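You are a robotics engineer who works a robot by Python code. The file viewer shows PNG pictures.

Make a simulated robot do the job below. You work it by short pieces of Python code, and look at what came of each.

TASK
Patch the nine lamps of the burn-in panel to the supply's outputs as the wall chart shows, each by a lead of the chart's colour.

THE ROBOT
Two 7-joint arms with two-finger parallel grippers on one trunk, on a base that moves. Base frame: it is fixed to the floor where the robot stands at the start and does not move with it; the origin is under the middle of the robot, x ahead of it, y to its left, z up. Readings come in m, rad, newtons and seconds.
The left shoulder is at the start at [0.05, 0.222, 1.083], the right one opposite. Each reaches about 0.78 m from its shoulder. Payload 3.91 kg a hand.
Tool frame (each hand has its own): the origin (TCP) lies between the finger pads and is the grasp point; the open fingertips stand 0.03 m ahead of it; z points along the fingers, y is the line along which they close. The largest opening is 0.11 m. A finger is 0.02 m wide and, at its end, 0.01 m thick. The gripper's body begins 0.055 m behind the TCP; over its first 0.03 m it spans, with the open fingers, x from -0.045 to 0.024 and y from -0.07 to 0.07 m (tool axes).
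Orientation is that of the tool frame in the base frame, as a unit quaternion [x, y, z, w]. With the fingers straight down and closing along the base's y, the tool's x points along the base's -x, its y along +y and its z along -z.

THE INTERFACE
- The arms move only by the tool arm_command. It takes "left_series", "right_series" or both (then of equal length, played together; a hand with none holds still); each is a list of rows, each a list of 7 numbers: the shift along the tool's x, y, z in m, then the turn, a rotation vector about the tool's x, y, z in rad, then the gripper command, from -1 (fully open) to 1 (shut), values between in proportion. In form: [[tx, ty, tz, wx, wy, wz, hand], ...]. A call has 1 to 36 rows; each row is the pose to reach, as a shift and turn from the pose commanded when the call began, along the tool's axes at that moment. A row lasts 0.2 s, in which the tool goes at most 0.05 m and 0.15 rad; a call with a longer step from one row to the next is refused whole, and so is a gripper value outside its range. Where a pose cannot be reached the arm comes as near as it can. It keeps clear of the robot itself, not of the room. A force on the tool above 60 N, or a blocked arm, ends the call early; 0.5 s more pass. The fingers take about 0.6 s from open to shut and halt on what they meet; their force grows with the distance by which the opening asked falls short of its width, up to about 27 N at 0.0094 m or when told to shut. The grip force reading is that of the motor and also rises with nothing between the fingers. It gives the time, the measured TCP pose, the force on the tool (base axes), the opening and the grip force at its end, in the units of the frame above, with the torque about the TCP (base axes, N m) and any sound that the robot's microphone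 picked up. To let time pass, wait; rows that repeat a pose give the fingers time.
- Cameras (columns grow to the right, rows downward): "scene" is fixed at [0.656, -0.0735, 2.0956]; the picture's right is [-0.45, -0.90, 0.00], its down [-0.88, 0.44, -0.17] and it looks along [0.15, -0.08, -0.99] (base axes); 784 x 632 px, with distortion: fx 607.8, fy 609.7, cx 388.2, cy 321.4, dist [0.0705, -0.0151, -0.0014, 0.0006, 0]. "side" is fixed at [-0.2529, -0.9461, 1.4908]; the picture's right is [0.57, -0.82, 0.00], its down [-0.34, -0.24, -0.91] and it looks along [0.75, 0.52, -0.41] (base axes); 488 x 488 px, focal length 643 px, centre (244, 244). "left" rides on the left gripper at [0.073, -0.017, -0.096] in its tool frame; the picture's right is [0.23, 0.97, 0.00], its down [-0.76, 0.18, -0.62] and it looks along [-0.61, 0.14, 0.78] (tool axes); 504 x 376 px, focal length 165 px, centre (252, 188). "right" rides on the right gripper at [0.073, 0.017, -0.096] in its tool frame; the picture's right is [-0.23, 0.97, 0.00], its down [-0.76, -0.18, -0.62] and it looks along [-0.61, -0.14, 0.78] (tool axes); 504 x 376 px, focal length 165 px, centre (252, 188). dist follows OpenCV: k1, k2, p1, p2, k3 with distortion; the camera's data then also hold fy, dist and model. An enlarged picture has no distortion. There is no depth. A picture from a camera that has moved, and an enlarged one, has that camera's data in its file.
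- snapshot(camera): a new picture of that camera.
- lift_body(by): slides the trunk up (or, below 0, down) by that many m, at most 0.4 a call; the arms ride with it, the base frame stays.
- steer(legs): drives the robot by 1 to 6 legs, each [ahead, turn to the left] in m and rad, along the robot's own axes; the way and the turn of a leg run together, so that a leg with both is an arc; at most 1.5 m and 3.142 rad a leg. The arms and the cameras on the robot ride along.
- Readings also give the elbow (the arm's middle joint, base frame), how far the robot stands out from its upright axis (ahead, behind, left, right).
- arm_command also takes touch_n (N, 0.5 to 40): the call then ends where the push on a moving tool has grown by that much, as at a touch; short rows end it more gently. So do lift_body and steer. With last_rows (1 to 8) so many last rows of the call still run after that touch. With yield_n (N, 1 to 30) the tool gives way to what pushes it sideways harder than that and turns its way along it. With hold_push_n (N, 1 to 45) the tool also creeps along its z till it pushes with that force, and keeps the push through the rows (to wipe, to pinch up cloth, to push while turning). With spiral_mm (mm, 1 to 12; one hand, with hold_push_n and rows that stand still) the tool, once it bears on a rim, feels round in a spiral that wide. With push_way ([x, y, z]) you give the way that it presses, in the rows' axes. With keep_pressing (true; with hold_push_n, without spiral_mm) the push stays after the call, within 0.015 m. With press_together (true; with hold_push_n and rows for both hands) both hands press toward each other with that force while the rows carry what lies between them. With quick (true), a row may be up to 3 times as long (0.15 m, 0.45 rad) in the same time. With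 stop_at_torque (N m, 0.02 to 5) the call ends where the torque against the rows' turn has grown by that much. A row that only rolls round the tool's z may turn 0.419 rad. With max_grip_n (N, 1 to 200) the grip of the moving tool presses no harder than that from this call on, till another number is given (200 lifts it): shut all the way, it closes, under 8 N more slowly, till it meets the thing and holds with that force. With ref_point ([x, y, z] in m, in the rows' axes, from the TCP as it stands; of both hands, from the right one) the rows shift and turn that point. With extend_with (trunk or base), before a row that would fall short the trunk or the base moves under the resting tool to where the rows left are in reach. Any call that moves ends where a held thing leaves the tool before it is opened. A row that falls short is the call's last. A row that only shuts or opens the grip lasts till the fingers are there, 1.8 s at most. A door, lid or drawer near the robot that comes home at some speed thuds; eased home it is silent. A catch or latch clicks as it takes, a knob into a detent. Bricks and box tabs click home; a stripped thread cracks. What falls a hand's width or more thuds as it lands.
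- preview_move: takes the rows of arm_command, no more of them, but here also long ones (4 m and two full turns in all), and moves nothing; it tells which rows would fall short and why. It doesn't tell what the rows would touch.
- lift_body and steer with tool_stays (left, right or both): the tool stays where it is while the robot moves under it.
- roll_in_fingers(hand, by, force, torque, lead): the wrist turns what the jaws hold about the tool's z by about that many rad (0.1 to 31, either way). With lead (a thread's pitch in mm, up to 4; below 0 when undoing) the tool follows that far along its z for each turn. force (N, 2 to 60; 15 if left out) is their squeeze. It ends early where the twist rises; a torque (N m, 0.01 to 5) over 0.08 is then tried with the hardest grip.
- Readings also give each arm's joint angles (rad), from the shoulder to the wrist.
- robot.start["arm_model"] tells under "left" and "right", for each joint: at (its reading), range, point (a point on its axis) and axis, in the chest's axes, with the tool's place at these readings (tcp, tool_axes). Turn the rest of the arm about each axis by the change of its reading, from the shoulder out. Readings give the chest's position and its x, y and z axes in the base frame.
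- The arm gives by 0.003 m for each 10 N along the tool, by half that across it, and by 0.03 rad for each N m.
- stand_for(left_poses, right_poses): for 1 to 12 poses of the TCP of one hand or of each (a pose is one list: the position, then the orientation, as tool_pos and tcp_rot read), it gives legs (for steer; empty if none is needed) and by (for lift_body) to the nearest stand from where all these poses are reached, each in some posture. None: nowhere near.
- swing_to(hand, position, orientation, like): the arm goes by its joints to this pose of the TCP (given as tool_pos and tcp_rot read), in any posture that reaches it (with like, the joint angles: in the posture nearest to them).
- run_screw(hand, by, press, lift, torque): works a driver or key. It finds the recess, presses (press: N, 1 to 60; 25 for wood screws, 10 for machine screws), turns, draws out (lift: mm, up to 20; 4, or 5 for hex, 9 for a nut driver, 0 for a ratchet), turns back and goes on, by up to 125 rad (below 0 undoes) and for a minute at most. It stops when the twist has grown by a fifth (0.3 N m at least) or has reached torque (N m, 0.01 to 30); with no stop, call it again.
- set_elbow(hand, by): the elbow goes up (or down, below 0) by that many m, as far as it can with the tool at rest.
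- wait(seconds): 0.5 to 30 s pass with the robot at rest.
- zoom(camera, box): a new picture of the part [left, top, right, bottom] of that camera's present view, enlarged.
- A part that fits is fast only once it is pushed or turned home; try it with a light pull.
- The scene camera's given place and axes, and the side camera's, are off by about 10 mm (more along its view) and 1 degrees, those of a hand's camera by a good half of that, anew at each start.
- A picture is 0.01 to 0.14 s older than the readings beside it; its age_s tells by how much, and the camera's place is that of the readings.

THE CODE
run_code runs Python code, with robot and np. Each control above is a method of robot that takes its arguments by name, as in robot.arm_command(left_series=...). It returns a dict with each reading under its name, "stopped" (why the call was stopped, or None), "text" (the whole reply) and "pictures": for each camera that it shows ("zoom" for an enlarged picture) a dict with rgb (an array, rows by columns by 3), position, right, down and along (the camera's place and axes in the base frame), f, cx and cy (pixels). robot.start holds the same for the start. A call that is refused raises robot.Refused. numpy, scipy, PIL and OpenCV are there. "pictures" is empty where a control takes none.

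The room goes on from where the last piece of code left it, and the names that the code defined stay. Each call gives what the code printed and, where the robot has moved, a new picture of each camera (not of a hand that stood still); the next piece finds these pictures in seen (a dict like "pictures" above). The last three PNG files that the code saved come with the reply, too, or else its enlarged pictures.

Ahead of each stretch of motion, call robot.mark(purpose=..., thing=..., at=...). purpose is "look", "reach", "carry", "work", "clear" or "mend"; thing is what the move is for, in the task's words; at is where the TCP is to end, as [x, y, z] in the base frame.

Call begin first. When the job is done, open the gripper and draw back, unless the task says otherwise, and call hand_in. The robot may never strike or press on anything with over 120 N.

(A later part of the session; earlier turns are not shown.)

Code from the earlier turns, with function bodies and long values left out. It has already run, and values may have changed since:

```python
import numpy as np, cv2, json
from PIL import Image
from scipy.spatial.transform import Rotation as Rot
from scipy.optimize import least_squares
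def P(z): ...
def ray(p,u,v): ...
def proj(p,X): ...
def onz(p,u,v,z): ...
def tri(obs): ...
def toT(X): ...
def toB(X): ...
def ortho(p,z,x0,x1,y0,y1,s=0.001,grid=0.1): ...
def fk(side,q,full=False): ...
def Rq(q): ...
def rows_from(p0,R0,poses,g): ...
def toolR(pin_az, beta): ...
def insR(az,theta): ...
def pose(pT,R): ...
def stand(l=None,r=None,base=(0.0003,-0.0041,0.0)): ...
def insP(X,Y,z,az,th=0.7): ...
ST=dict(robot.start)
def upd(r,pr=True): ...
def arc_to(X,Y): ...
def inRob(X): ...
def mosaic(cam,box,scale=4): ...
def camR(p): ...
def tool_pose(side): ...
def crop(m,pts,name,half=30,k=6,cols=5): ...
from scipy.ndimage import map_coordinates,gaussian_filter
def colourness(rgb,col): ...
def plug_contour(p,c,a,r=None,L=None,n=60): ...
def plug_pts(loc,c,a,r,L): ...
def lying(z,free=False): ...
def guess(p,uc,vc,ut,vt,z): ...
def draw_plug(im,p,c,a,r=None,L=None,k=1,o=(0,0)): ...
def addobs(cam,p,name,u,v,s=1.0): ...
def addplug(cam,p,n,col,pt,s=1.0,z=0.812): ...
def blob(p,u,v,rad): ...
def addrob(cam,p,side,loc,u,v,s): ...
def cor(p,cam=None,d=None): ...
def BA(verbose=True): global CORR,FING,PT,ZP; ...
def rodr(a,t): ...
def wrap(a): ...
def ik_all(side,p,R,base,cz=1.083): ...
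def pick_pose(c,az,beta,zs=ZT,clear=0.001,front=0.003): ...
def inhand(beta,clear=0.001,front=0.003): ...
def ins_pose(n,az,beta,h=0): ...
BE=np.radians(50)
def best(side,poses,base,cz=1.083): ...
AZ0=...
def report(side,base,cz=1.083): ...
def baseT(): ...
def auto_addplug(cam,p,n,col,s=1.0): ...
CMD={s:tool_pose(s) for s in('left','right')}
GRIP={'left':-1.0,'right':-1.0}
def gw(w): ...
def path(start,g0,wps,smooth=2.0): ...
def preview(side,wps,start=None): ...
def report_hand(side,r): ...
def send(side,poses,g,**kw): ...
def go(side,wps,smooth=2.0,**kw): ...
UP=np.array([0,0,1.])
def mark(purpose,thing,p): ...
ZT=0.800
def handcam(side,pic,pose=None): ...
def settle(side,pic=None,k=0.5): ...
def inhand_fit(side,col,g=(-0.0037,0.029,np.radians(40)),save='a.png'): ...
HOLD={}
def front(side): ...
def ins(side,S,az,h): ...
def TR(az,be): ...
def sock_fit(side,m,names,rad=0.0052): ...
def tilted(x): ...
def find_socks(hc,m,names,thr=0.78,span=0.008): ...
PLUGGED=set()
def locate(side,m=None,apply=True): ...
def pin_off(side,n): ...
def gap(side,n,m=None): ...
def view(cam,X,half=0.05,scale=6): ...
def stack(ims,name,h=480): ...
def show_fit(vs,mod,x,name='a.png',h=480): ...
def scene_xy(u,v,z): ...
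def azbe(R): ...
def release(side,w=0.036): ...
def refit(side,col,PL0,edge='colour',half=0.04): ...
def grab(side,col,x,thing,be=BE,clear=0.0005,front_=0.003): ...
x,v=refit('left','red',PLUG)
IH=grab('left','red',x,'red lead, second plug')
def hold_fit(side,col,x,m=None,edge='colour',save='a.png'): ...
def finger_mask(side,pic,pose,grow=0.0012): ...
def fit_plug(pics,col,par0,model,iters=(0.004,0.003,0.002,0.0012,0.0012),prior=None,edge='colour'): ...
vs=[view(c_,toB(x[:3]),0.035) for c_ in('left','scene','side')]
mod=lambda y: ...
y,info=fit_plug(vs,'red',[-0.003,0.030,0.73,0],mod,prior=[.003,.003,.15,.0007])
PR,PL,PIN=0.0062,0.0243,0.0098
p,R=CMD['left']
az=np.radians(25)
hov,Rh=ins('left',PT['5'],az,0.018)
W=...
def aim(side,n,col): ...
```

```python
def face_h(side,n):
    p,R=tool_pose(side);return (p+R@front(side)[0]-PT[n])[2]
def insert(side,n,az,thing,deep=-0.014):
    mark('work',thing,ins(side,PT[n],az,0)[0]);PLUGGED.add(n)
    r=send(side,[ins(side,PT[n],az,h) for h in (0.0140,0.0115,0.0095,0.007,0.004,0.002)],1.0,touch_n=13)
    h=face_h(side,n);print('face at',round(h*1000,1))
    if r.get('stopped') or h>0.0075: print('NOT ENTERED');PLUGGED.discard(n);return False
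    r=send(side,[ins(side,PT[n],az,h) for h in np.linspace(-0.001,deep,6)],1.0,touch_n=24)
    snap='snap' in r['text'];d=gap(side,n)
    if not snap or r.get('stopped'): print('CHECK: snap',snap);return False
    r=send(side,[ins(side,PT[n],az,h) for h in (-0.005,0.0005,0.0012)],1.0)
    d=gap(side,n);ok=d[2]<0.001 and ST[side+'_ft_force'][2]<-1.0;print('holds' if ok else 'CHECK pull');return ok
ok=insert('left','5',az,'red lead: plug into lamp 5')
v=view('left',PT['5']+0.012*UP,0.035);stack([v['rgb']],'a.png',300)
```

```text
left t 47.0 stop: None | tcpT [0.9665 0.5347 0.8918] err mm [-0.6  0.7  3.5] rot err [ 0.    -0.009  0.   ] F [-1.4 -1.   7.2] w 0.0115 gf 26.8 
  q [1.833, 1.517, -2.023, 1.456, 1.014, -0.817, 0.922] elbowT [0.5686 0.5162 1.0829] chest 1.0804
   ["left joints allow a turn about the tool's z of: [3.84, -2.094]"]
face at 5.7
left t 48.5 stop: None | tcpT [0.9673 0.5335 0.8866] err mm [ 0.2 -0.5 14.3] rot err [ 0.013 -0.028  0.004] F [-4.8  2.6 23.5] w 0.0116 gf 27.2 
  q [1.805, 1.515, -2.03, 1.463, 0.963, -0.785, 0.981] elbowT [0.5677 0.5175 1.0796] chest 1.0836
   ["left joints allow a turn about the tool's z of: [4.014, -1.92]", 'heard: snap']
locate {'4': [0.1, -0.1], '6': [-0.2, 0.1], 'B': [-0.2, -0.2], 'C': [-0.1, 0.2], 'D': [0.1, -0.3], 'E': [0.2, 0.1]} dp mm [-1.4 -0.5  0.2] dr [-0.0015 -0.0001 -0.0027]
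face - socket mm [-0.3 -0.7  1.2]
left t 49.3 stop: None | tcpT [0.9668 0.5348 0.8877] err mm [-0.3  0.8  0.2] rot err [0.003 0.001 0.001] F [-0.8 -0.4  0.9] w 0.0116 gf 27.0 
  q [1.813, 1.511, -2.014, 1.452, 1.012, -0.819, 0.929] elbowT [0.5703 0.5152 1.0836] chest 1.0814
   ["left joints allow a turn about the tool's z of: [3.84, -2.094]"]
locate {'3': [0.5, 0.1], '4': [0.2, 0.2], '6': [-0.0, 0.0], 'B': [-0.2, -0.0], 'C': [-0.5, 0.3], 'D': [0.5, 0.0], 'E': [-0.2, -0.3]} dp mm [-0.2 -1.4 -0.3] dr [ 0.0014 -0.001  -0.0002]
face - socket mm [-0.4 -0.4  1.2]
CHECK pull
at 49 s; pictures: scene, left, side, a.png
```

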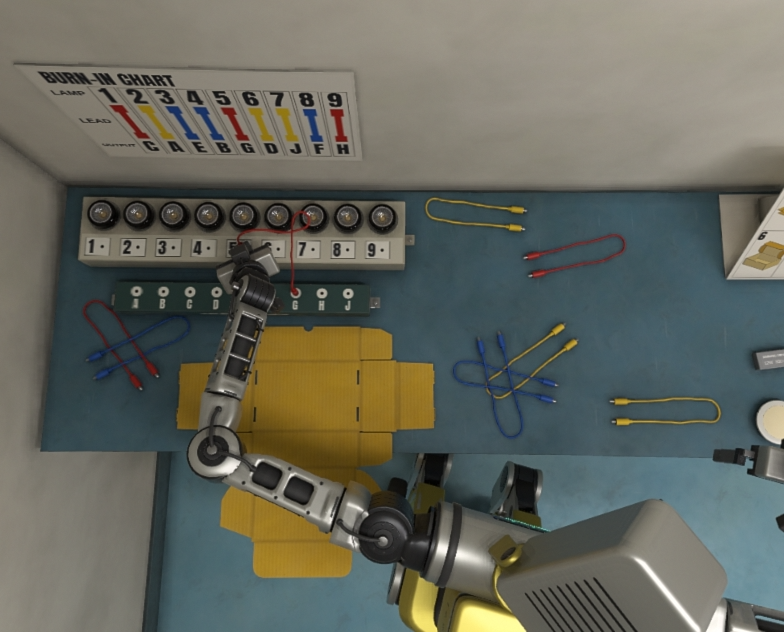

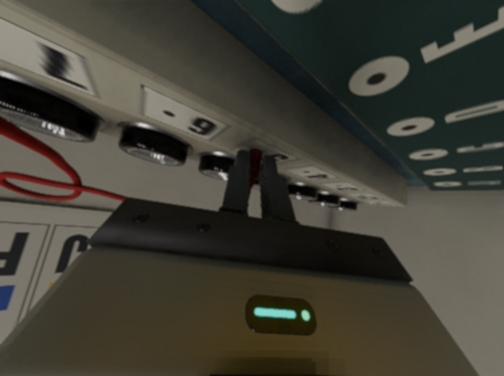

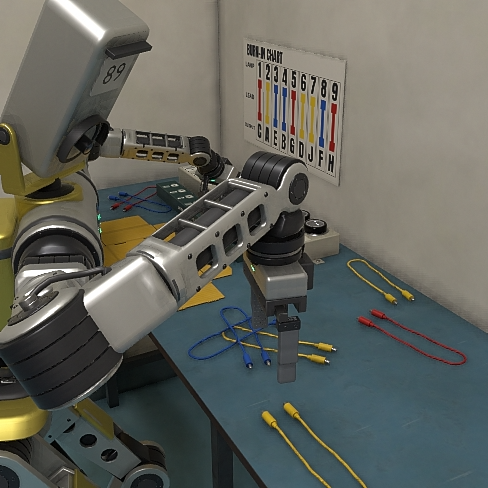

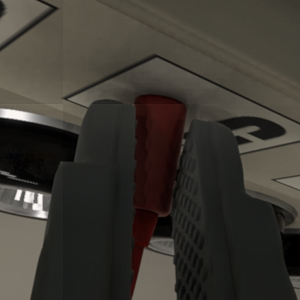

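```python
r=send('left',[ins('left',PT['5'],az,0.003)],1.0)
d=gap('left','5')
v=view('left',PT['5']+0.006*UP,0.016);p,R=CMD['left']
im=np.clip(v['rgb']*2.0,0,255).astype(np.uint8)
stack([im],'a.png',400)
```

```text
left t 49.7 stop: None | tcpT [0.9669 0.5349 0.8878] err mm [-0.2  0.8 -1.5] rot err [0.    0.004 0.003] F [-1.5 -0.5 -1.8] w 0.0116 gf 26.7 
  q [1.813, 1.51, -2.012, 1.449, 1.018, -0.822, 0.923] elbowT [0.5703 0.5152 1.0836] chest 1.0816
   ["left joints allow a turn about the tool's z of: [3.84, -2.094]"]
locate {'3': [0.5, 0.2], '4': [0.4, 0.3], '6': [-0.2, -0.2], 'B': [-0.8, 0.0], 'C': [0.0, 0.1], 'D': [0.2, -0.2], 'E': [-0.1, 0.0]} dp mm [-0.1 -1.3 -0.3] dr [ 0.001  -0.0008 -0.002 ]
face - socket mm [-0.4 -0.4  1.2]
at 50 s; pictures: scene, side, a.png
```

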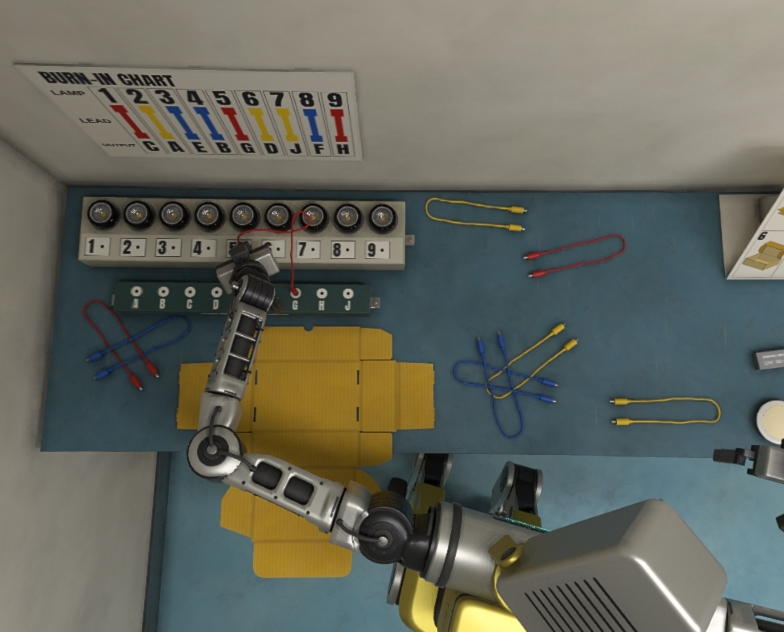

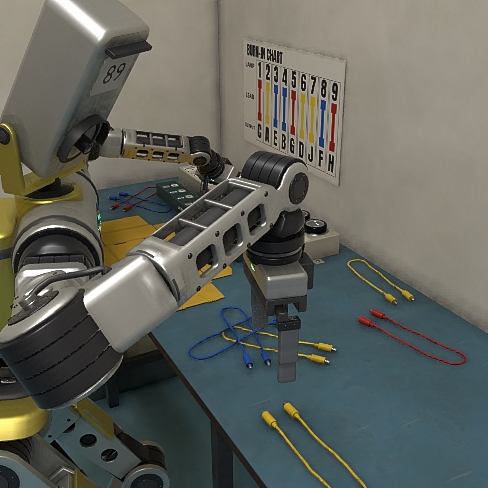

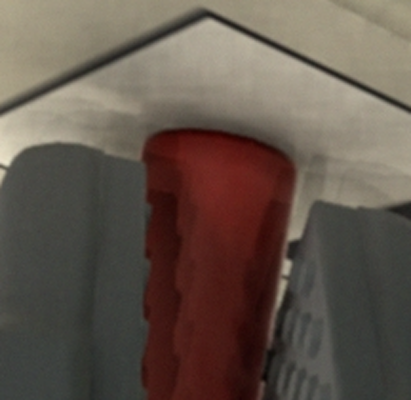

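```python
def find_plug(col,c,az,z,cams=('scene',),edge='colour',name=None,free=False):
    vs=[view(k,toB([c[0],c[1],z]),0.04) for k in cams]
    if free: x,info=fit_plug(vs,col,[c[0],c[1],z,az,0],tilted,prior=[.01,.01,.004,.3,.3],edge=edge)
    else:
        y,info=fit_plug(vs,col,[c[0],c[1],az],lambda y:tilted([y[0],y[1],z,y[2],0]),edge=edge);x=np.array([y[0],y[1],z,y[2],0])
    print('plug',x[:3],np.degrees(x[3:]),info)
    if name: show_fit(vs,tilted,x,name,300)
    return x
def let_go(side,thing,w=0.036):
    p,R=CMD[side];mark('clear',thing,p);return send(side,[(p-0.0018*UP,R)],gw(w))
def prepick(x,be=BE):
    pk,Rk=pick_pose(x[:2],x[3],be,x[2]-PR,0.0005);return pk-0.010*Rk[:,2]+0.02*UP,Rk
PLUG=find_plug('blue',toT(PT['B2a']),0.18,ZT+PR,('scene','side'),free=True)
PLUGb=find_plug('blue',toT(PT['B2b']),0.18,ZT+PR,('scene','side'),free=True)
PLUG=find_plug('blue',toT(PT['B2a']),0.18,ZT+PR)
p,R=CMD['left'];pre,Rk=prepick(PLUG)
W=[(p-0.06*R[:,2]+0.01*UP,R,None,0.6),(toB([0.80,0.42,1.01]),TR(165,-25),None,1),(toB([0.76,0.20,0.99]),TR(85,15),None,1),(pre+0.04*UP,Rk,None,1),(pre,Rk,None,0.5)]
r=preview('left',W)
if 'every row' in r['text']:
    let_go('left','red lead at lamp 5')
    mark('reach','blue lead, first plug',pre);go('left',W);settle('left',k=0.7)
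    x,v=refit('left','blue',PLUG)
    vs=[view('scene',toB([0.97,0.46,0.9]),0.13,4),view('side',toB([0.97,0.46,0.9]),0.13,5)]
    stack([v['rgb']]+[w['rgb'] for w in vs],'a.png',420)
```

```text
plug [0.7824 0.0354 0.8071] [10.7797  4.559 ] {'n': [71, 0], 'inl': 66, 'med': 0.08}
plug [ 0.7951 -0.0089  0.8067] [10.9786  8.5811] {'n': [72, 14], 'inl': 77, 'med': 0.11}
plug [0.7828 0.0353 0.8062] [11.9921  0.    ] {'n': [68], 'inl': 66, 'med': 0.09}
33 rows; step 1 : left hand would fall short: row 29, 30, 31, 32, 33 (row 29: joint 6, 7 at its end (1 is at the shoulder); short by 0.008 m and 2.426 rad; another posture of the arm reaches the last pose; with extend_with the robot looks for a place from which the rows are in reach)
at 50 s; pictures: scene, side, 428_zoom.png, 431_zoom.png, 434_zoom.png
```

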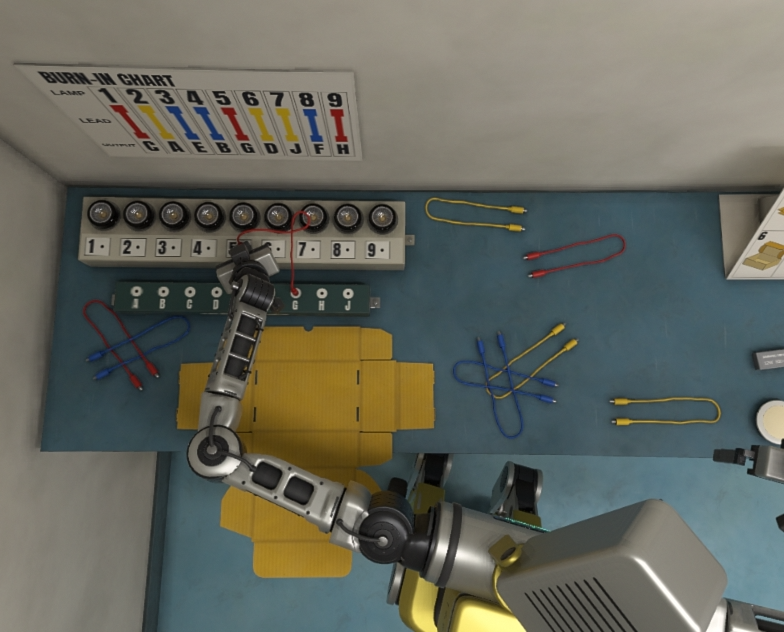

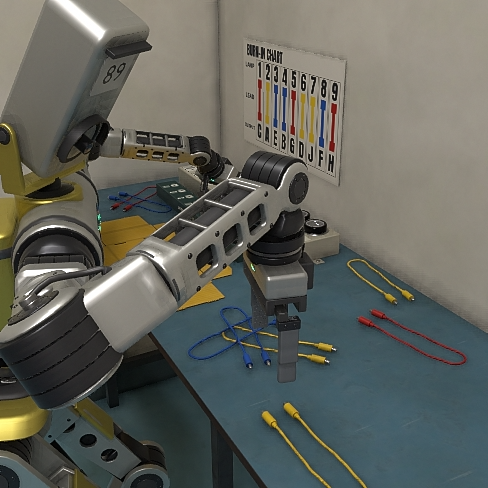

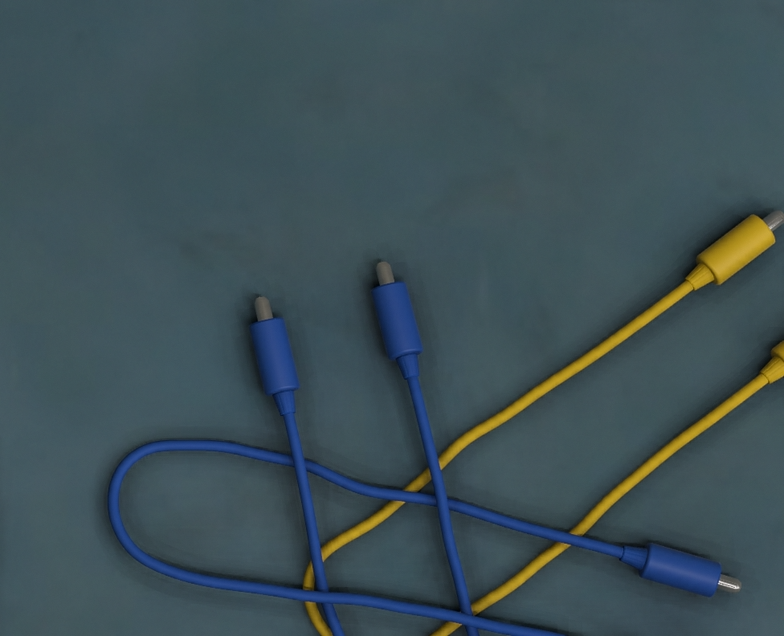

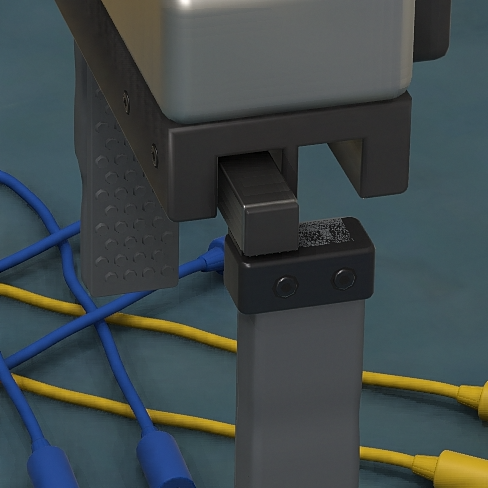

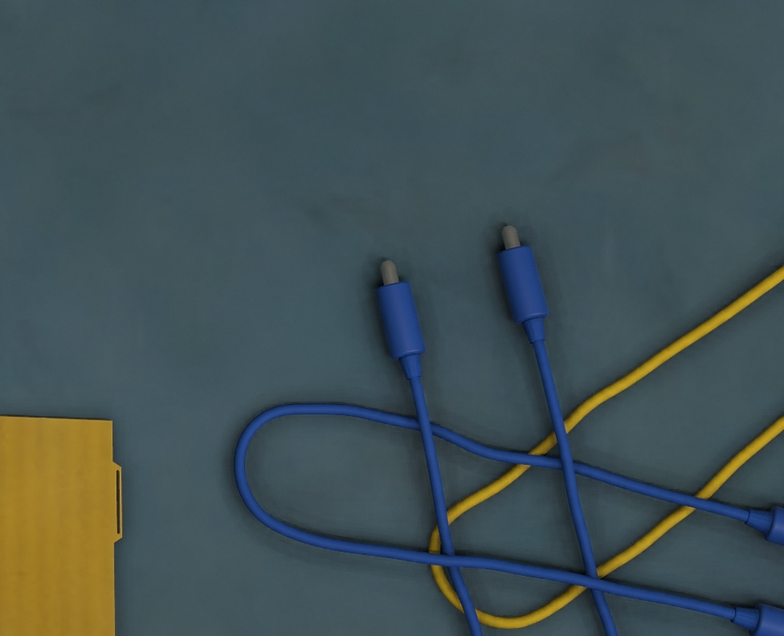

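```python
def track(side,wps,base=None,q0=None,start=None,cz=1.083):
    """best continuous joint path by dynamic programming over the elbow's swivel"""
    poses,_=path(start or CMD[side],0,wps);base=base or baseT();Qp=np.array([q0 if q0 is not None else ST[side+'_joint angles']]);cost=np.zeros(1);hist=[]
    for i,(p,R) in enumerate(poses):
        o,d=ik_all(side,p,R,base,cz)
        if o is None: print('no ik at',i,'of',len(poses),'d',round(d,3));return None
        Q,E,mg=o;D=np.abs(Q[:,None]-Qp[None]);C=(D**2).sum(-1)+1000*(D.max(-1)>0.7)+cost[None];k=C.argmin(1)
        cost=C.min(1)+0.01/(mg+0.02);hist.append((Q,E,mg,k));Qp=Q
    j=cost.argmin();tot=cost[j];out=[]
    for Q,E,mg,k in hist[::-1]: out.append((Q[j],E[j],mg[j]));j=k[j]
    out=out[::-1];print('cost',round(tot,1),'min margin',round(min(o[2] for o in out),2),'end q',out[-1][0].round(2),'elbow',out[-1][1].round(2));return out
def blank(): Image.fromarray(np.zeros((4,4,3),np.uint8)).save('a.png')
blank()
for be in (50,40):
    pre,Rk=prepick(PLUG,np.radians(be))
    Wa=[(p-0.06*R[:,2]+0.01*UP,R,None,0.6),(toB([0.80,0.42,1.01]),TR(165,-25),None,1),(toB([0.76,0.20,0.99]),TR(85,15),None,1),(pre+0.04*UP,Rk,None,1),(pre,Rk,None,0.5)]
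    Wb=[(p-0.06*R[:,2]+0.01*UP,R,None,0.6),(toB([0.80,0.42,1.01]),TR(240,-25),None,1),(toB([0.76,0.20,0.99]),TR(305,15),None,1),(pre+0.04*UP,Rk,None,1),(pre,Rk,None,0.5)]
    for W in(Wa,Wb): o=track('left',W);_=preview('left',W)
```

```text
cost 2.5 min margin 0.07 end q [ 1.9   0.11 -2.27  2.2   0.98 -1.6  -0.48] elbow [0.74 0.18 1.17]
33 rows; step 1 : left hand would fall short: row 29, 30, 31, 32, 33 (row 29: joint 6, 7 at its end (1 is at the shoulder); short by 0.008 m and 2.426 rad; another posture of the arm reaches the last pose; with extend_with the robot looks for a place from which the rows are in reach)
cost 1037.1 min margin 0.01 end q [ 1.71  0.24 -2.11  2.2  -2.29  1.79  2.52] elbow [0.75 0.21 1.11]
30 rows; step 1 : left hand would fall short: row 19, 20, 21, 22, 23, 24, 25, 26, 27, 28, 29, 30 (row 19: joint 2, 7 at its end (1 is at the shoulder); short by 0.012 m and 0.07 rad; another posture of the arm reaches the last pose; with extend_with the robot looks for a place from which the rows are in reach)
cost 3.4 min margin 0.06 end q [ 1.96  0.22 -2.23  2.19  1.09 -1.43 -0.62] elbow [0.74 0.21 1.18]
32 rows; step 1 : left hand would fall short: row 28, 29, 30, 31, 32 (row 28: joint 6, 7 at its end (1 is at the shoulder); short by 0.008 m and 2.443 rad; another posture of the arm reaches the last pose; with extend_with the robot looks for a place from which the rows are in reach)
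cost 1036.3 min margin 0.06 end q [ 1.61  0.4  -1.91  2.19 -2.25  1.76  2.31] elbow [0.76 0.26 1.09]
29 rows; step 1 : left hand would fall short: row 19, 20, 21, 22, 23, 24, 25, 26, 27, 28, 29 (row 19: joint 2, 7 at its end (1 is at the shoulder); short by 0.02 m and 0.122 rad; another posture of the arm reaches the last pose; with extend_with the robot looks for a place from which the rows are in reach)
at 50 s; pictures: scene, side
```

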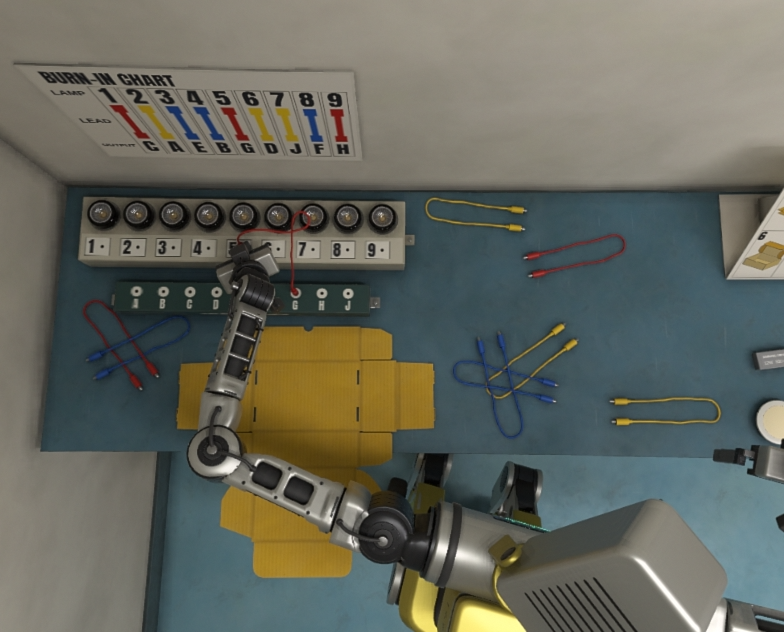

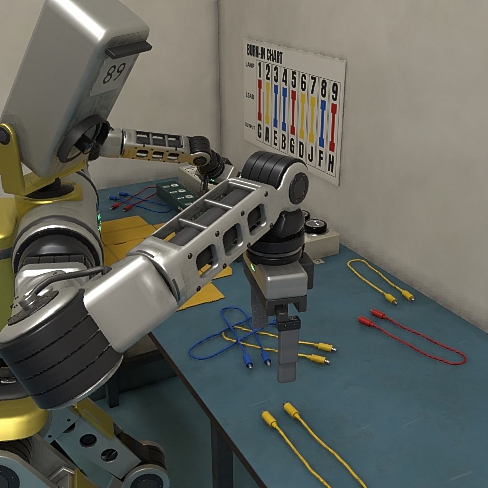

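```python
def rows_from(p0,R0,poses,g):
    out=[];prev=np.zeros(3)
    for i,(p,R) in enumerate(poses):
        gi=g[i] if np.ndim(g) else g;rv=Rot.from_matrix(R0.T@R).as_rotvec();n=np.linalg.norm(rv)
        if n>1e-6:
            alt=rv-2*np.pi*rv/n
            if np.linalg.norm(alt-prev)<np.linalg.norm(rv-prev): rv=alt
        prev=rv;out.append([*map(float,R0.T@(np.array(p)-p0)),*map(float,rv),float(gi)])
    return out
def okp(side,W):
    return 'every row' in preview(side,W)['text']
pre,Rk=prepick(PLUG)
W=[(p-0.06*R[:,2]+0.01*UP,R,None,0.6),(toB([0.82,0.40,1.0]),TR(165,-25),None,1),(toB([0.78,0.18,0.97]),TR(85,15),None,1),(pre+0.04*UP,Rk,None,1),(pre,Rk,None,0.5)]
blank()
if okp('left',W):
    let_go('left','red lead at lamp 5')
    mark('reach','blue lead, first plug',pre);go('left',W);settle('left',k=0.7)
    x,v=refit('left','blue',PLUG)
    vs=[view('scene',toB([0.97,0.46,0.9]),0.13,4),view('side',toB([0.97,0.46,0.9]),0.13,5)]
    stack([v['rgb']]+[w['rgb'] for w in vs],'a.png',420)
```

```text
33 rows; step 1 : every row is in reach
left t 50.5 stop: None | tcpT [0.9674 0.5348 0.8875] err mm [ 0.3  0.8 -0. ] rot err [ 0.002 -0.     0.003] F [ 0.5 -1.   0. ] w 0.0358 gf 0.1 
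  q [1.81, 1.511, -2.012, 1.452, 1.009, -0.813, 0.934] elbowT [0.5703 0.5152 1.0836] chest 1.0817
   ["left joints allow a turn about the tool's z of: [3.84, -2.094]"]
left t 57.4 stop: None | tcpT [0.7583 0.0297 0.8526] err mm [ 2.8  0.2 -1.3] rot err [-0.001  0.    -0.003] F [-0.9  0.3  0.1] w 0.0358 gf 0.1 
  q [1.813, 0.173, -2.187, 2.176, 0.923, -1.686, -0.562] elbowT [0.7429 0.195  1.143 ] chest 1.0813
   ["left joints allow a turn about the tool's z of: [2.793, -3.84]"]
plug [0.7816 0.0345 0.8062] [11.4825  0.    ] moved mm [-1.2 -0.8] {'n': [71], 'inl': 66, 'med': 0.07}
at 57 s; pictures: scene, left, side, a.png
```

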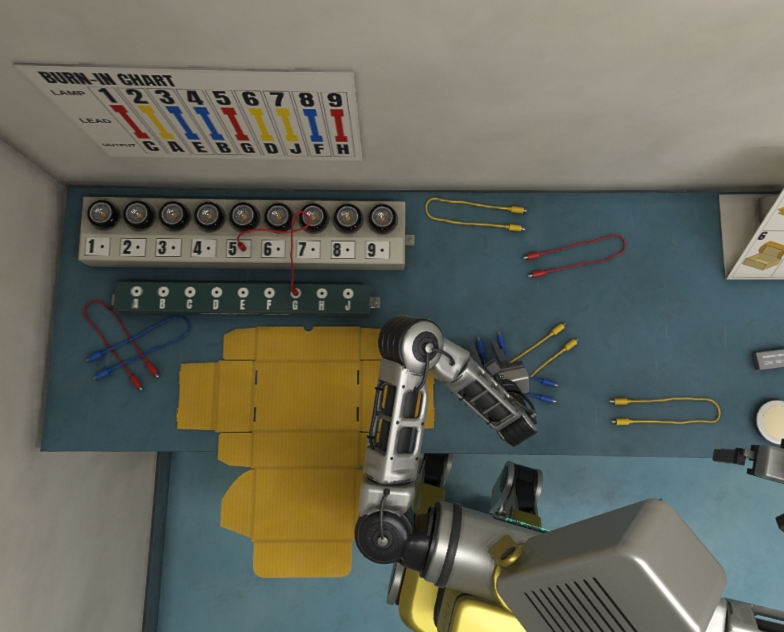

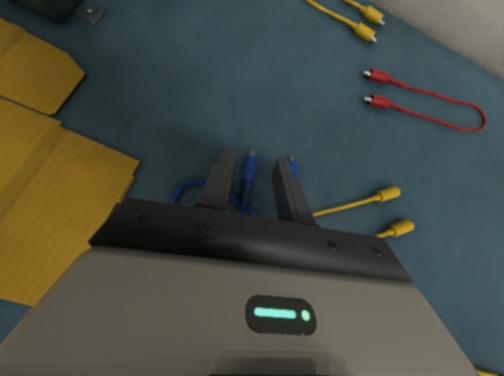

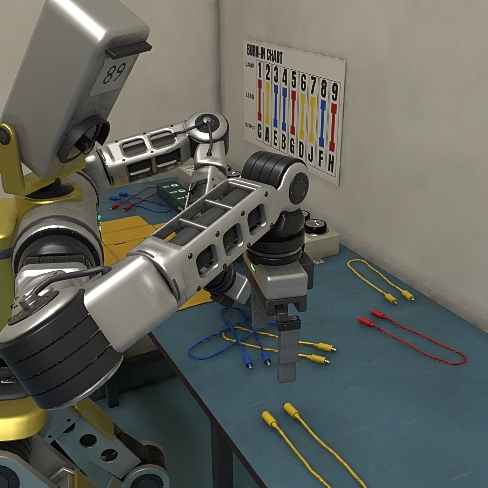

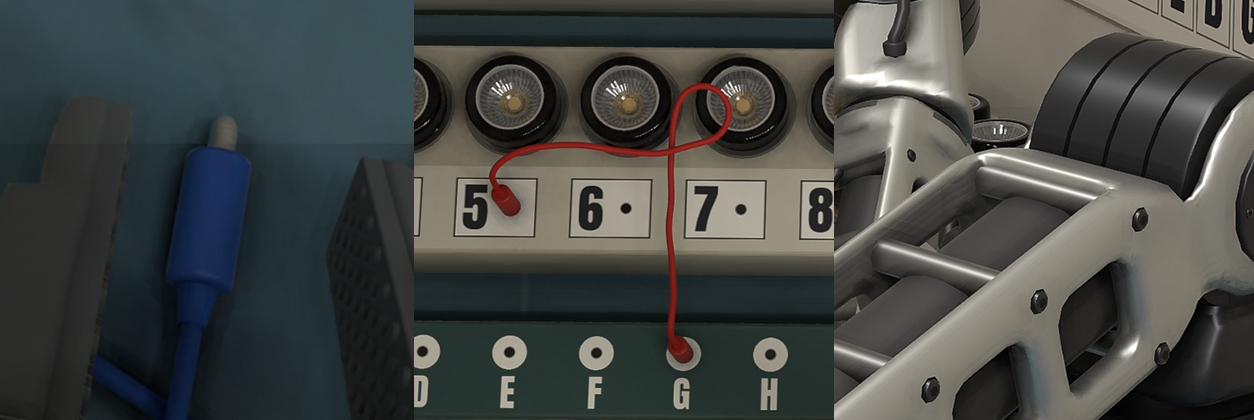

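```python
def grab(side,col,x,thing,be=BE,clear=0.0005,front_=0.003,edge='colour'):
    pk,Rk=pick_pose(x[:2],x[3],be,x[2]-PR,clear,front_)
    mark('reach',thing,pk)
    poses,g=path(CMD[side],GRIP[side],[(pk+0.006*UP,Rk,None,0.4),(pk,Rk,None,0.12)],1.0)
    r=send(side,poses+[poses[-1]],list(g)+[1.0])
    return hold3(side,col,x,edge)
def hold3(side,col,x,edge='colour',cams=('scene','side')):
    settle(side,k=0.6);p,R=CMD[side]
    c,a,_,_=tilted(x);a=R.T@a;c=R.T@(c-p);th=np.arctan2(a[0],a[2])
    vs=[view(k,toB(x[:3]),0.035) for k in(side,*cams)]
    for w_ in vs: w_['mask']=finger_mask(side,w_,(p,R))
    a0=np.array([np.sin(th),0,np.cos(th)]);n0=np.array([np.cos(th),0,-np.sin(th)]);c[1]=0
    mod=lambda y:(p+R@(c+a0*y[0]+n0*y[1]+[0,y[3],0]),R@[np.sin(th+y[2]),0,np.cos(th+y[2])],PR,PL)
    y,info=fit_plug(vs,col,[0,0,0,0],mod,prior=[.003,.0006,.03,.0005],edge=edge)
    HOLD[side]=(c+a0*y[0]+n0*y[1],th+y[2]);print('hold',HOLD[side][0],round(np.degrees(HOLD[side][1]),1),'shift mm',np.round(y[[0,1,3]]*1000,1),'dtilt',round(np.degrees(y[2]),1),info)
    show_fit(vs,mod,y,h=260)
    return 0.0103<ST[side+'_grip_width']<0.0128 and abs(y[1])<0.002
x[4]=np.radians(2)
ok=grab('left','blue',x,'blue lead, first plug',be=np.radians(48))
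p,R=CMD['left'];az=np.radians(25);hov,Rh=ins('left',PT['F'],az,0.018)
W=[(p+0.03*UP+toB([0.02,0,0]),R,None,0.5),(toB([0.89,0.08,0.92]),TR(20,42),None,0.8),(toB([0.88,0.17,1.06]),TR(60,20),None,0.9),(toB([0.76,0.29,1.185]),TR(130,-10),None,1),(toB([0.605,0.46,1.18]),TR(225,-32),None,0.7),(toB([0.66,0.46,1.11]),TR(222,-35),None,0.55),(toB([0.76,0.465,1.02]),TR(215,-38),None,0.8),(hov+0.035*UP,Rh,None,0.8),(hov,Rh,None,0.4)]
o=track('left',W);okp('left',W)
```

```text
left t 59.0 stop: None | tcpT [0.7618 0.0301 0.8291] err mm [-0.3 -0.5  1.1] rot err [ 0.004 -0.002  0.006] F [0.3 0.6 0.6] w 0.0114 gf 26.9 
  q [1.765, 0.176, -2.224, 2.133, 0.883, -1.639, -0.571] elbowT [0.7456 0.2006 1.1247] chest 1.0812
   ["left joints allow a turn about the tool's z of: [2.618, -4.014]"]
hold [-0.0035  0.      0.0298] 39.9 shift mm [-0.2 -0.  -0. ] dtilt -0.0 {'n': [39, 31, 0], 'inl': 60, 'med': 0.15}
cost 1015.5 min margin 0.0 end q [ 0.69  1.81 -1.    1.94  0.94 -0.87  1.24] elbow [0.51 0.53 1.13]
47 rows; step 2 : left hand would fall short: row 12, 13, 14, 15, 16, 17, 18, 19, 20, 21 (row 12: joint 1, 6 at its end (1 is at the shoulder); short by 0.01 m and 0.07 rad; another posture of the arm reaches the last pose; with extend_with the robot looks for a place from which the rows are in reach)
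at 59 s; pictures: scene, left, side, a.png
```

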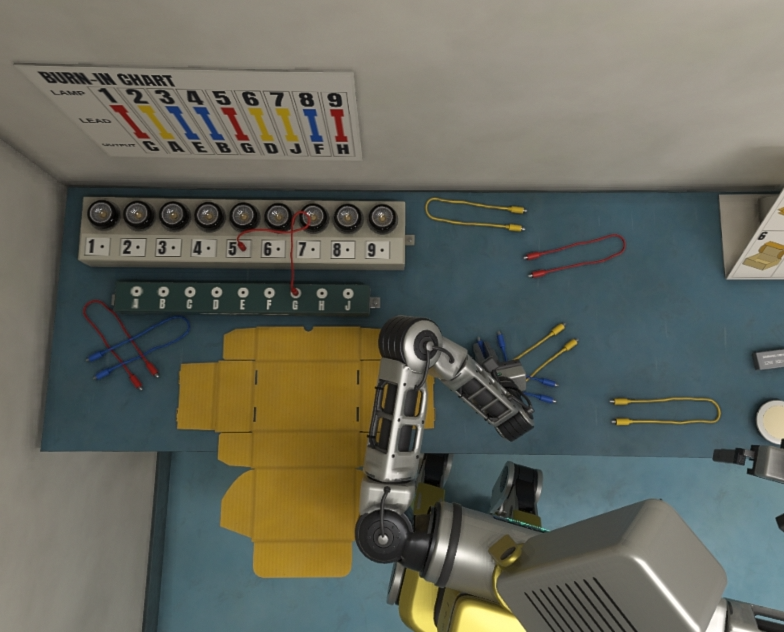

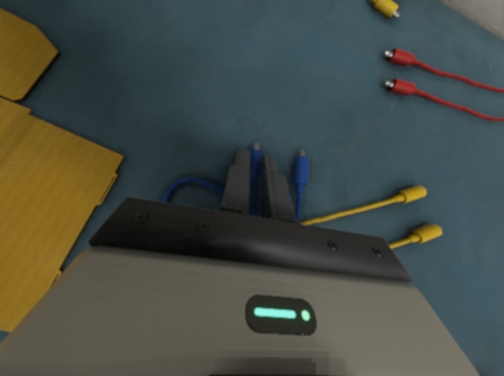

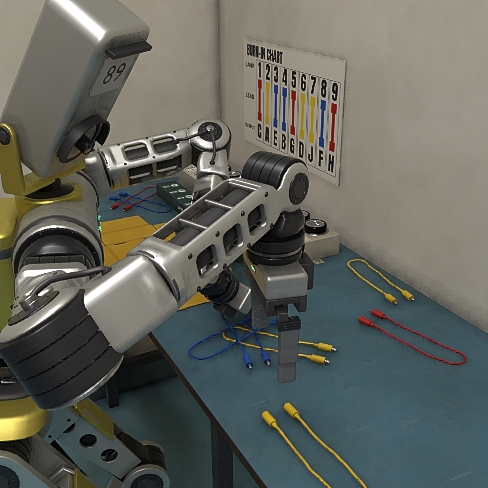

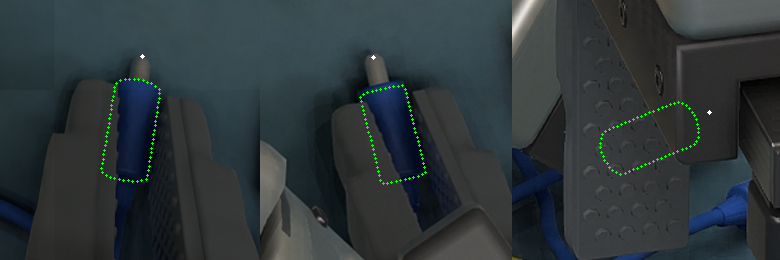

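```python
def marg(side,pT,R,base=None,cz=1.083,br=-1):
    o,d=ik_all(side,toB(pT),R,base or baseT(),cz)
    if o is None: return -1
    Q,E,mg=o;sg=1 if side=='left' else -1
    k=(Q[:,5]*br>0)&(sg*Q[:,2]<0.3)
    return round(float(mg[k].max()),2) if k.any() else -1
for z in (1.18,1.12):
  for az_,be_ in ((180,-10),(180,-40),(220,-10),(220,-40),(150,-40),(260,-30)):
    print(z,az_,be_)
    for X in (0.80,0.72,0.64,0.56): print('   X',X,[marg('left',[X,Y,z],TR(az_,be_)) for Y in (0.65,0.55,0.45,0.35,0.25,0.15)])
```

```text
1.18 180 -10
   X 0.8 [-1, 0.3, 0.3, 0.3, 0.14, 0.27]
   X 0.72 [0.27, 0.23, 0.24, 0.26, 0.09, 0.19]
   X 0.64 [0.19, 0.13, 0.13, 0.19, 0.17, 0.18]
   X 0.56 [0.08, 0.01, 0.0, 0.06, 0.1, 0.14]
1.18 180 -40
   X 0.8 [0.54, 0.54, 0.54, 0.5, 0.28, 0.33]
   X 0.72 [0.43, 0.41, 0.42, 0.32, 0.23, 0.23]
   X 0.64 [0.29, 0.25, 0.27, 0.21, 0.11, 0.17]
   X 0.56 [0.16, 0.1, 0.11, 0.18, 0.09, 0.1]
1.18 220 -10
   X 0.8 [0.28, 0.28, 0.26, 0.26, 0.14, 0.24]
   X 0.72 [0.27, 0.23, 0.22, 0.22, 0.03, 0.18]
   X 0.64 [0.2, 0.12, 0.12, 0.15, 0.05, 0.12]
   X 0.56 [0.1, 0.0, -1, 0.04, 0.01, 0.13]
1.18 220 -40
   X 0.8 [0.54, 0.46, 0.42, 0.32, 0.11, 0.22]
   X 0.72 [0.42, 0.36, 0.34, 0.28, 0.0, 0.13]
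   X 0.64 [0.29, 0.24, 0.22, 0.15, -1, 0.05]
   X 0.56 [0.15, 0.08, 0.08, 0.1, -1, -1]
1.18 150 -40
   X 0.8 [0.24, 0.49, 0.53, 0.61, 0.5, 0.47]
   X 0.72 [0.3, 0.36, 0.43, 0.46, 0.3, 0.27]
   X 0.64 [0.24, 0.24, 0.28, 0.34, 0.17, 0.13]
   X 0.56 [0.11, 0.09, 0.1, 0.21, 0.13, 0.09]
1.18 260 -30
   X 0.8 [0.38, 0.28, 0.23, 0.07, 0.08, 0.12]
   X 0.72 [0.31, 0.22, 0.16, 0.1, -1, 0.08]
   X 0.64 [0.21, 0.15, 0.08, 0.06, -1, 0.01]
   X 0.56 [0.12, 0.02, -1, 0.16, -1, -1]
1.12 180 -10
   X 0.8 [0.39, 0.39, 0.4, 0.4, 0.25, 0.39]
   X 0.72 [0.35, 0.31, 0.34, 0.37, 0.28, 0.32]
   X 0.64 [0.25, 0.19, 0.19, 0.27, 0.19, 0.24]
   X 0.56 [0.13, 0.05, 0.04, 0.1, 0.06, 0.11]
1.12 180 -40
   X 0.8 [0.61, 0.58, 0.54, 0.34, 0.25, 0.3]
   X 0.72 [0.46, 0.39, 0.36, 0.14, 0.04, 0.1]
   X 0.64 [0.3, 0.24, 0.24, 0.01, -1, -1]
   X 0.56 [0.15, 0.08, 0.09, -1, -1, -1]
1.12 220 -10
   X 0.8 [0.41, 0.39, 0.37, 0.35, 0.2, 0.32]
   X 0.72 [0.36, 0.3, 0.31, 0.33, 0.14, 0.26]
   X 0.64 [0.25, 0.18, 0.18, 0.23, 0.16, 0.25]
   X 0.56 [0.14, 0.06, 0.04, 0.11, 0.07, 0.15]
1.12 220 -40
   X 0.8 [0.58, 0.52, 0.46, 0.35, 0.19, 0.31]
   X 0.72 [0.45, 0.38, 0.24, 0.12, 0.07, 0.22]
   X 0.64 [0.3, 0.23, 0.09, -1, -1, 0.16]
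   X 0.56 [0.14, 0.06, 0.03, -1, -1, 0.1]
1.12 150 -40
   X 0.8 [0.41, 0.56, 0.59, 0.49, 0.34, 0.3]
   X 0.72 [0.42, 0.41, 0.42, 0.3, 0.12, 0.08]
   X 0.64 [0.29, 0.24, 0.26, 0.17, -1, -1]
   X 0.56 [0.14, 0.08, 0.07, 0.12, -1, -1]
1.12 260 -30
   X 0.8 [0.46, 0.37, 0.29, 0.19, 0.12, 0.21]
   X 0.72 [0.37, 0.3, 0.25, 0.22, 0.05, 0.19]
   X 0.64 [0.26, 0.2, 0.16, 0.14, -1, 0.13]
   X 0.56 [0.12, 0.04, 0.01, 0.0, -1, 0.03]
at 59 s; pictures: none, as the robot has not moved
```

```python
az=np.radians(35);hov,Rh=ins('left',PT['F'],az,0.018);blank()
def Wc(X,Y,A,B):
    return [(p+0.03*UP+toB([0.02,0,0]),R,None,0.5),(toB([0.89,0.08,0.92]),TR(20,42),None,0.8),(toB([0.88,0.17,1.06]),TR(70,10),None,0.9),(toB([0.78,0.32,1.185]),TR(150,-35),None,1),(toB([X,Y,1.18]),TR(A,B),None,0.7),(toB([X+0.025,Y-0.005,1.10]),TR(A,B),None,0.55),(toB([0.78,0.46,1.01]),TR((A+215)/2,-40),None,0.8),(hov+0.035*UP,Rh,None,0.8),(hov,Rh,None,0.4)]
for X,Y,A,B in [(0.65,0.48,240,-40),(0.66,0.50,235,-45),(0.68,0.48,245,-40),(0.68,0.50,235,-45),(0.70,0.48,245,-40)]:
    W=Wc(X,Y,A,B);print(X,Y,A,B);track('left',W);okp('left',W)
```

```text
0.65 0.48 240 -40
cost 1004.6 min margin 0.04 end q [ 0.52  1.76 -0.81  1.94  0.89 -1.04  1.44] elbow [0.53 0.52 1.13]
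49 rows; step 2 : left hand would fall short: row 15, 16, 17, 18, 19, 20, 21, 22 (row 15: joint 6 at its end (1 is at the shoulder); short by 0.028 m and 0.244 rad; another posture of the arm reaches the last pose; with extend_with the robot looks for a place from which the rows are in reach)
0.66 0.5 235 -45
cost 4.0 min margin 0.02 end q [ 0.52  1.76 -0.81  1.94  0.89 -1.04  1.44] elbow [0.53 0.52 1.13]
49 rows; step 2 : left hand would fall short: row 15, 16, 17, 18, 19, 20, 21 (row 15: joint 6 at its end (1 is at the shoulder); short by 0.024 m and 0.192 rad; another posture of the arm reaches the last pose; with extend_with the robot looks for a place from which the rows are in reach)
0.68 0.48 245 -40
cost 1004.6 min margin 0.04 end q [ 0.52  1.76 -0.81  1.94  0.89 -1.04  1.44] elbow [0.53 0.52 1.13]
49 rows; step 2 : left hand would fall short: row 15, 16, 17, 18, 19, 20, 21, 22 (row 15: joint 1, 6 at its end (1 is at the shoulder); short by 0.017 m and 0.175 rad; another posture of the arm reaches the last pose; with extend_with the robot looks for a place from which the rows are in reach)
0.68 0.5 235 -45
cost 4.0 min margin 0.01 end q [ 0.52  1.76 -0.81  1.94  0.89 -1.04  1.44] elbow [0.53 0.52 1.13]
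48 rows; step 2 : left hand would fall short: row 14, 15, 16, 17, 18, 19, 20 (row 14: joint 6 at its end (1 is at the shoulder); short by 0.006 m and 0.035 rad; another posture of the arm reaches the last pose; with extend_with the robot looks for a place from which the rows are in reach)
0.7 0.48 245 -40
cost 1004.5 min margin 0.01 end q [ 0.52  1.76 -0.81  1.94  0.89 -1.04  1.44] elbow [0.53 0.52 1.13]
49 rows; step 2 : left hand would fall short: row 15, 16, 17, 18, 19, 20, 21, 22 (row 15: joint 1, 6 at its end (1 is at the shoulder); short by 0.01 m and 0.087 rad; another posture of the arm reaches the last pose; with extend_with the robot looks for a place from which the rows are in reach)
at 59 s; pictures: scene, side
```

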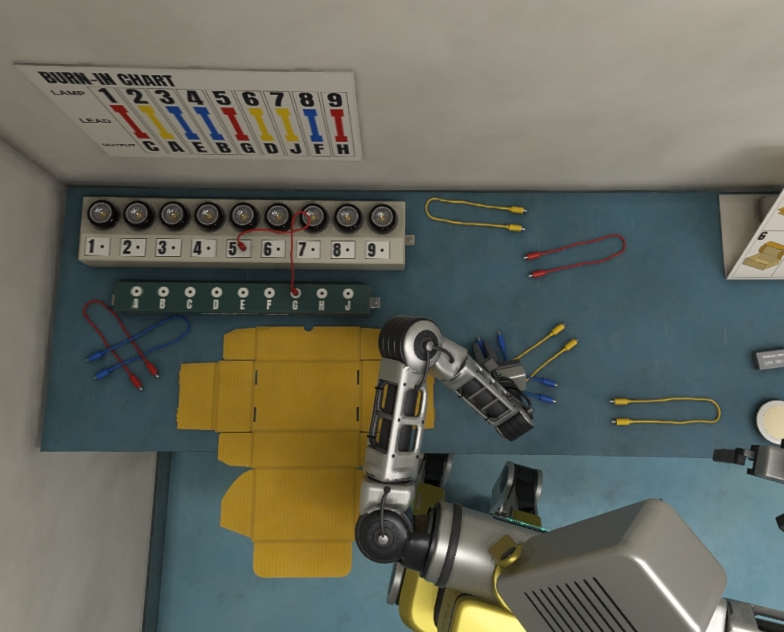

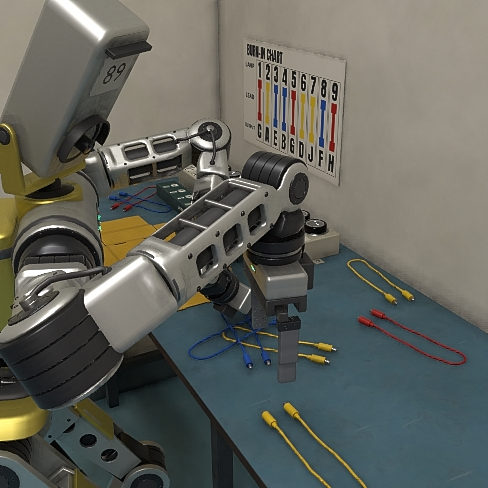

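```python
az=np.radians(-40);hov,Rh=ins('left',PT['F'],az,0.018);blank()
def Wc(X,Y,A,B):
    return [(p+0.03*UP+toB([0.02,0,0]),R,None,0.5),(toB([0.89,0.08,0.92]),TR(20,42),None,0.8),(toB([0.87,0.17,1.06]),TR(50,10),None,0.9),(toB([0.76,0.33,1.185]),TR(90,-25),None,1),(toB([X,Y,1.18]),TR(A,B),None,0.65),(toB([X+0.03,Y+0.015,1.10]),TR(A+5,B),None,0.55),(toB([0.76,0.49,1.01]),TR((A+140)/2,-40),None,0.8),(hov+0.035*UP,Rh,None,0.8),(hov,Rh,None,0.4)]
for X,Y,A,B in [(0.62,0.45,100,-35),(0.635,0.45,100,-38),(0.65,0.44,105,-40),(0.66,0.42,110,-40)]:
    W=Wc(X,Y,A,B);print(X,Y,A,B);track('left',W)
    if okp('left',W):
        mark('carry','blue lead to output F',hov);go('left',W,2.5);m,obs=aim('left','F','blue');break
```

```text
0.62 0.45 100 -35
cost 1011.8 min margin 0.01 end q [ 1.13  1.75 -1.39  1.38  2.32 -0.92 -1.09] elbow [0.51 0.53 1.1 ]
39 rows; step 2 : left hand would fall short: row 10, 11, 12, 13, 14, 15, 16, 17 (row 10: joint 1, 6 at its end (1 is at the shoulder); short by 0.006 m and 0.017 rad; another posture of the arm reaches the last pose; with extend_with the robot looks for a place from which the rows are in reach)
0.635 0.45 100 -38
cost 1011.8 min margin 0.01 end q [ 1.13  1.75 -1.39  1.38  2.32 -0.92 -1.09] elbow [0.51 0.53 1.1 ]
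38 rows; step 2 : left hand would fall short: row 10, 11, 12, 13, 14, 15, 16 (row 10: joint 1, 6 at its end (1 is at the shoulder); short by 0.04 m and 0.087 rad; another posture of the arm reaches the last pose; with extend_with the robot looks for a place from which the rows are in reach)
0.65 0.44 105 -40
cost 1011.7 min margin 0.01 end q [ 1.13  1.75 -1.39  1.38  2.32 -0.92 -1.09] elbow [0.51 0.53 1.1 ]
37 rows; step 2 : left hand would fall short: row 10, 11, 12, 13, 14, 15, 16 (row 10: joint 1, 6 at its end (1 is at the shoulder); short by 0.012 m and 0.035 rad; another posture of the arm reaches the last pose; with extend_with the robot looks for a place from which the rows are in reach)
0.66 0.42 110 -40
cost 1011.6 min margin 0.0 end q [ 1.13  1.75 -1.39  1.38  2.32 -0.92 -1.09] elbow [0.51 0.53 1.1 ]
37 rows; step 2 : left hand would fall short: row 11, 12, 13, 14, 15, 16 (row 11: joint 1, 6 at its end (1 is at the shoulder); short by 0.059 m and 0.192 rad; another posture of the arm reaches the last pose; with extend_with the robot looks for a place from which the rows are in reach)
at 59 s; pictures: scene, side
```

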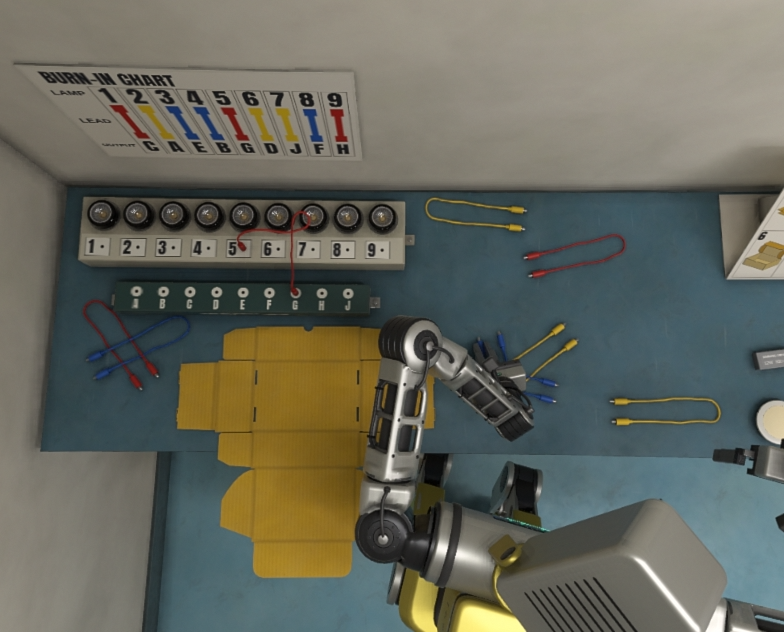

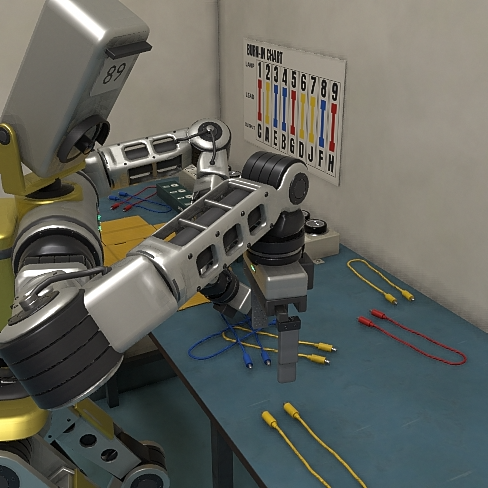

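```python
for cz in (1.083,1.17,1.2,1.235):
    print('cz',cz)
    for X,Y,A,B in [(0.62,0.45,100,-35),(0.64,0.42,110,-40)]:
        track('left',Wc(X,Y,A,B),cz=cz)
    print({n:best('left',[(a,ins_pose(n,np.radians(a),BE)) for a in range(-45,61,15)],baseT(),cz)[1:] for n in '3689DE'},{n:best('left',[(0,pick_pose(toT(PT[n]),AZ0[n],BE))],baseT(),cz)[:2] for n in ('B1a','Y3a')})
    print('  az-40',{n:best('left',[(0,ins_pose(n,np.radians(-40),BE))],baseT(),cz)[1] for n in 'FED'})
```

```text
cz 1.083
cost 1011.8 min margin 0.01 end q [ 1.13  1.75 -1.39  1.38  2.32 -0.92 -1.09] elbow [0.51 0.53 1.1 ]
cost 1011.8 min margin 0.02 end q [ 1.13  1.75 -1.39  1.38  2.32 -0.92 -1.09] elbow [0.51 0.53 1.1 ]
{'3': (0.558, 45), '6': (0.438, 30), '8': (0.394, 15), '9': (0.386, 0), 'D': (0.431, 45), 'E': (0.397, 30)} {'B1a': (0.5, 0.371), 'Y3a': (0.5, 0.377)}
  az-40 {'F': 0.479, 'E': 0.521, 'D': 0.566}
cz 1.17
cost 2.8 min margin 0.08 end q [ 1.32  1.65 -1.83  1.29  2.52 -0.75 -1.33] elbow [0.53 0.52 1.17]
cost 2.7 min margin 0.07 end q [ 1.83  1.67 -2.27  1.29  2.41 -0.78 -1.27] elbow [0.53 0.53 1.15]
{'3': (0.572, 45), '6': (0.456, 30), '8': (0.414, 15), '9': (0.406, 0), 'D': (0.453, 45), 'E': (0.42, 30)} {'B1a': (0.5, 0.41), 'Y3a': (0.5, 0.416)}
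  az-40 {'F': 0.499, 'E': 0.539, 'D': 0.582}
cz 1.2
cost 2.9 min margin 0.13 end q [ 0.73  1.59 -1.37  1.23  2.7  -0.69 -1.48] elbow [0.55 0.52 1.19]
cost 2.8 min margin 0.14 end q [ 0.73  1.59 -1.37  1.23  2.7  -0.69 -1.48] elbow [0.55 0.52 1.19]
{'3': (0.58, 45), '6': (0.466, 30), '8': (0.425, 15), '9': (0.417, 0), 'D': (0.464, 45), 'E': (0.432, 30)} {'B1a': (0.5, 0.427), 'Y3a': (0.5, 0.433)}
  az-40 {'F': 0.508, 'E': 0.548, 'D': 0.591}
cz 1.235
cost 3.4 min margin 0.07 end q [ 0.59  1.51 -1.29  1.15  2.79 -0.67 -1.59] elbow [0.56 0.51 1.21]
cost 3.7 min margin 0.07 end q [ 0.59  1.51 -1.29  1.15  2.79 -0.67 -1.59] elbow [0.56 0.51 1.21]
{'3': (0.591, 45), '6': (0.48, 30), '8': (0.44, 15), '9': (0.433, 0), 'D': (0.478, 45), 'E': (0.448, 30)} {'B1a': (0.5, 0.449), 'Y3a': (0.5, 0.454)}
  az-40 {'F': 0.522, 'E': 0.561, 'D': 0.602}
at 59 s; pictures: none, as the robot has not moved
```

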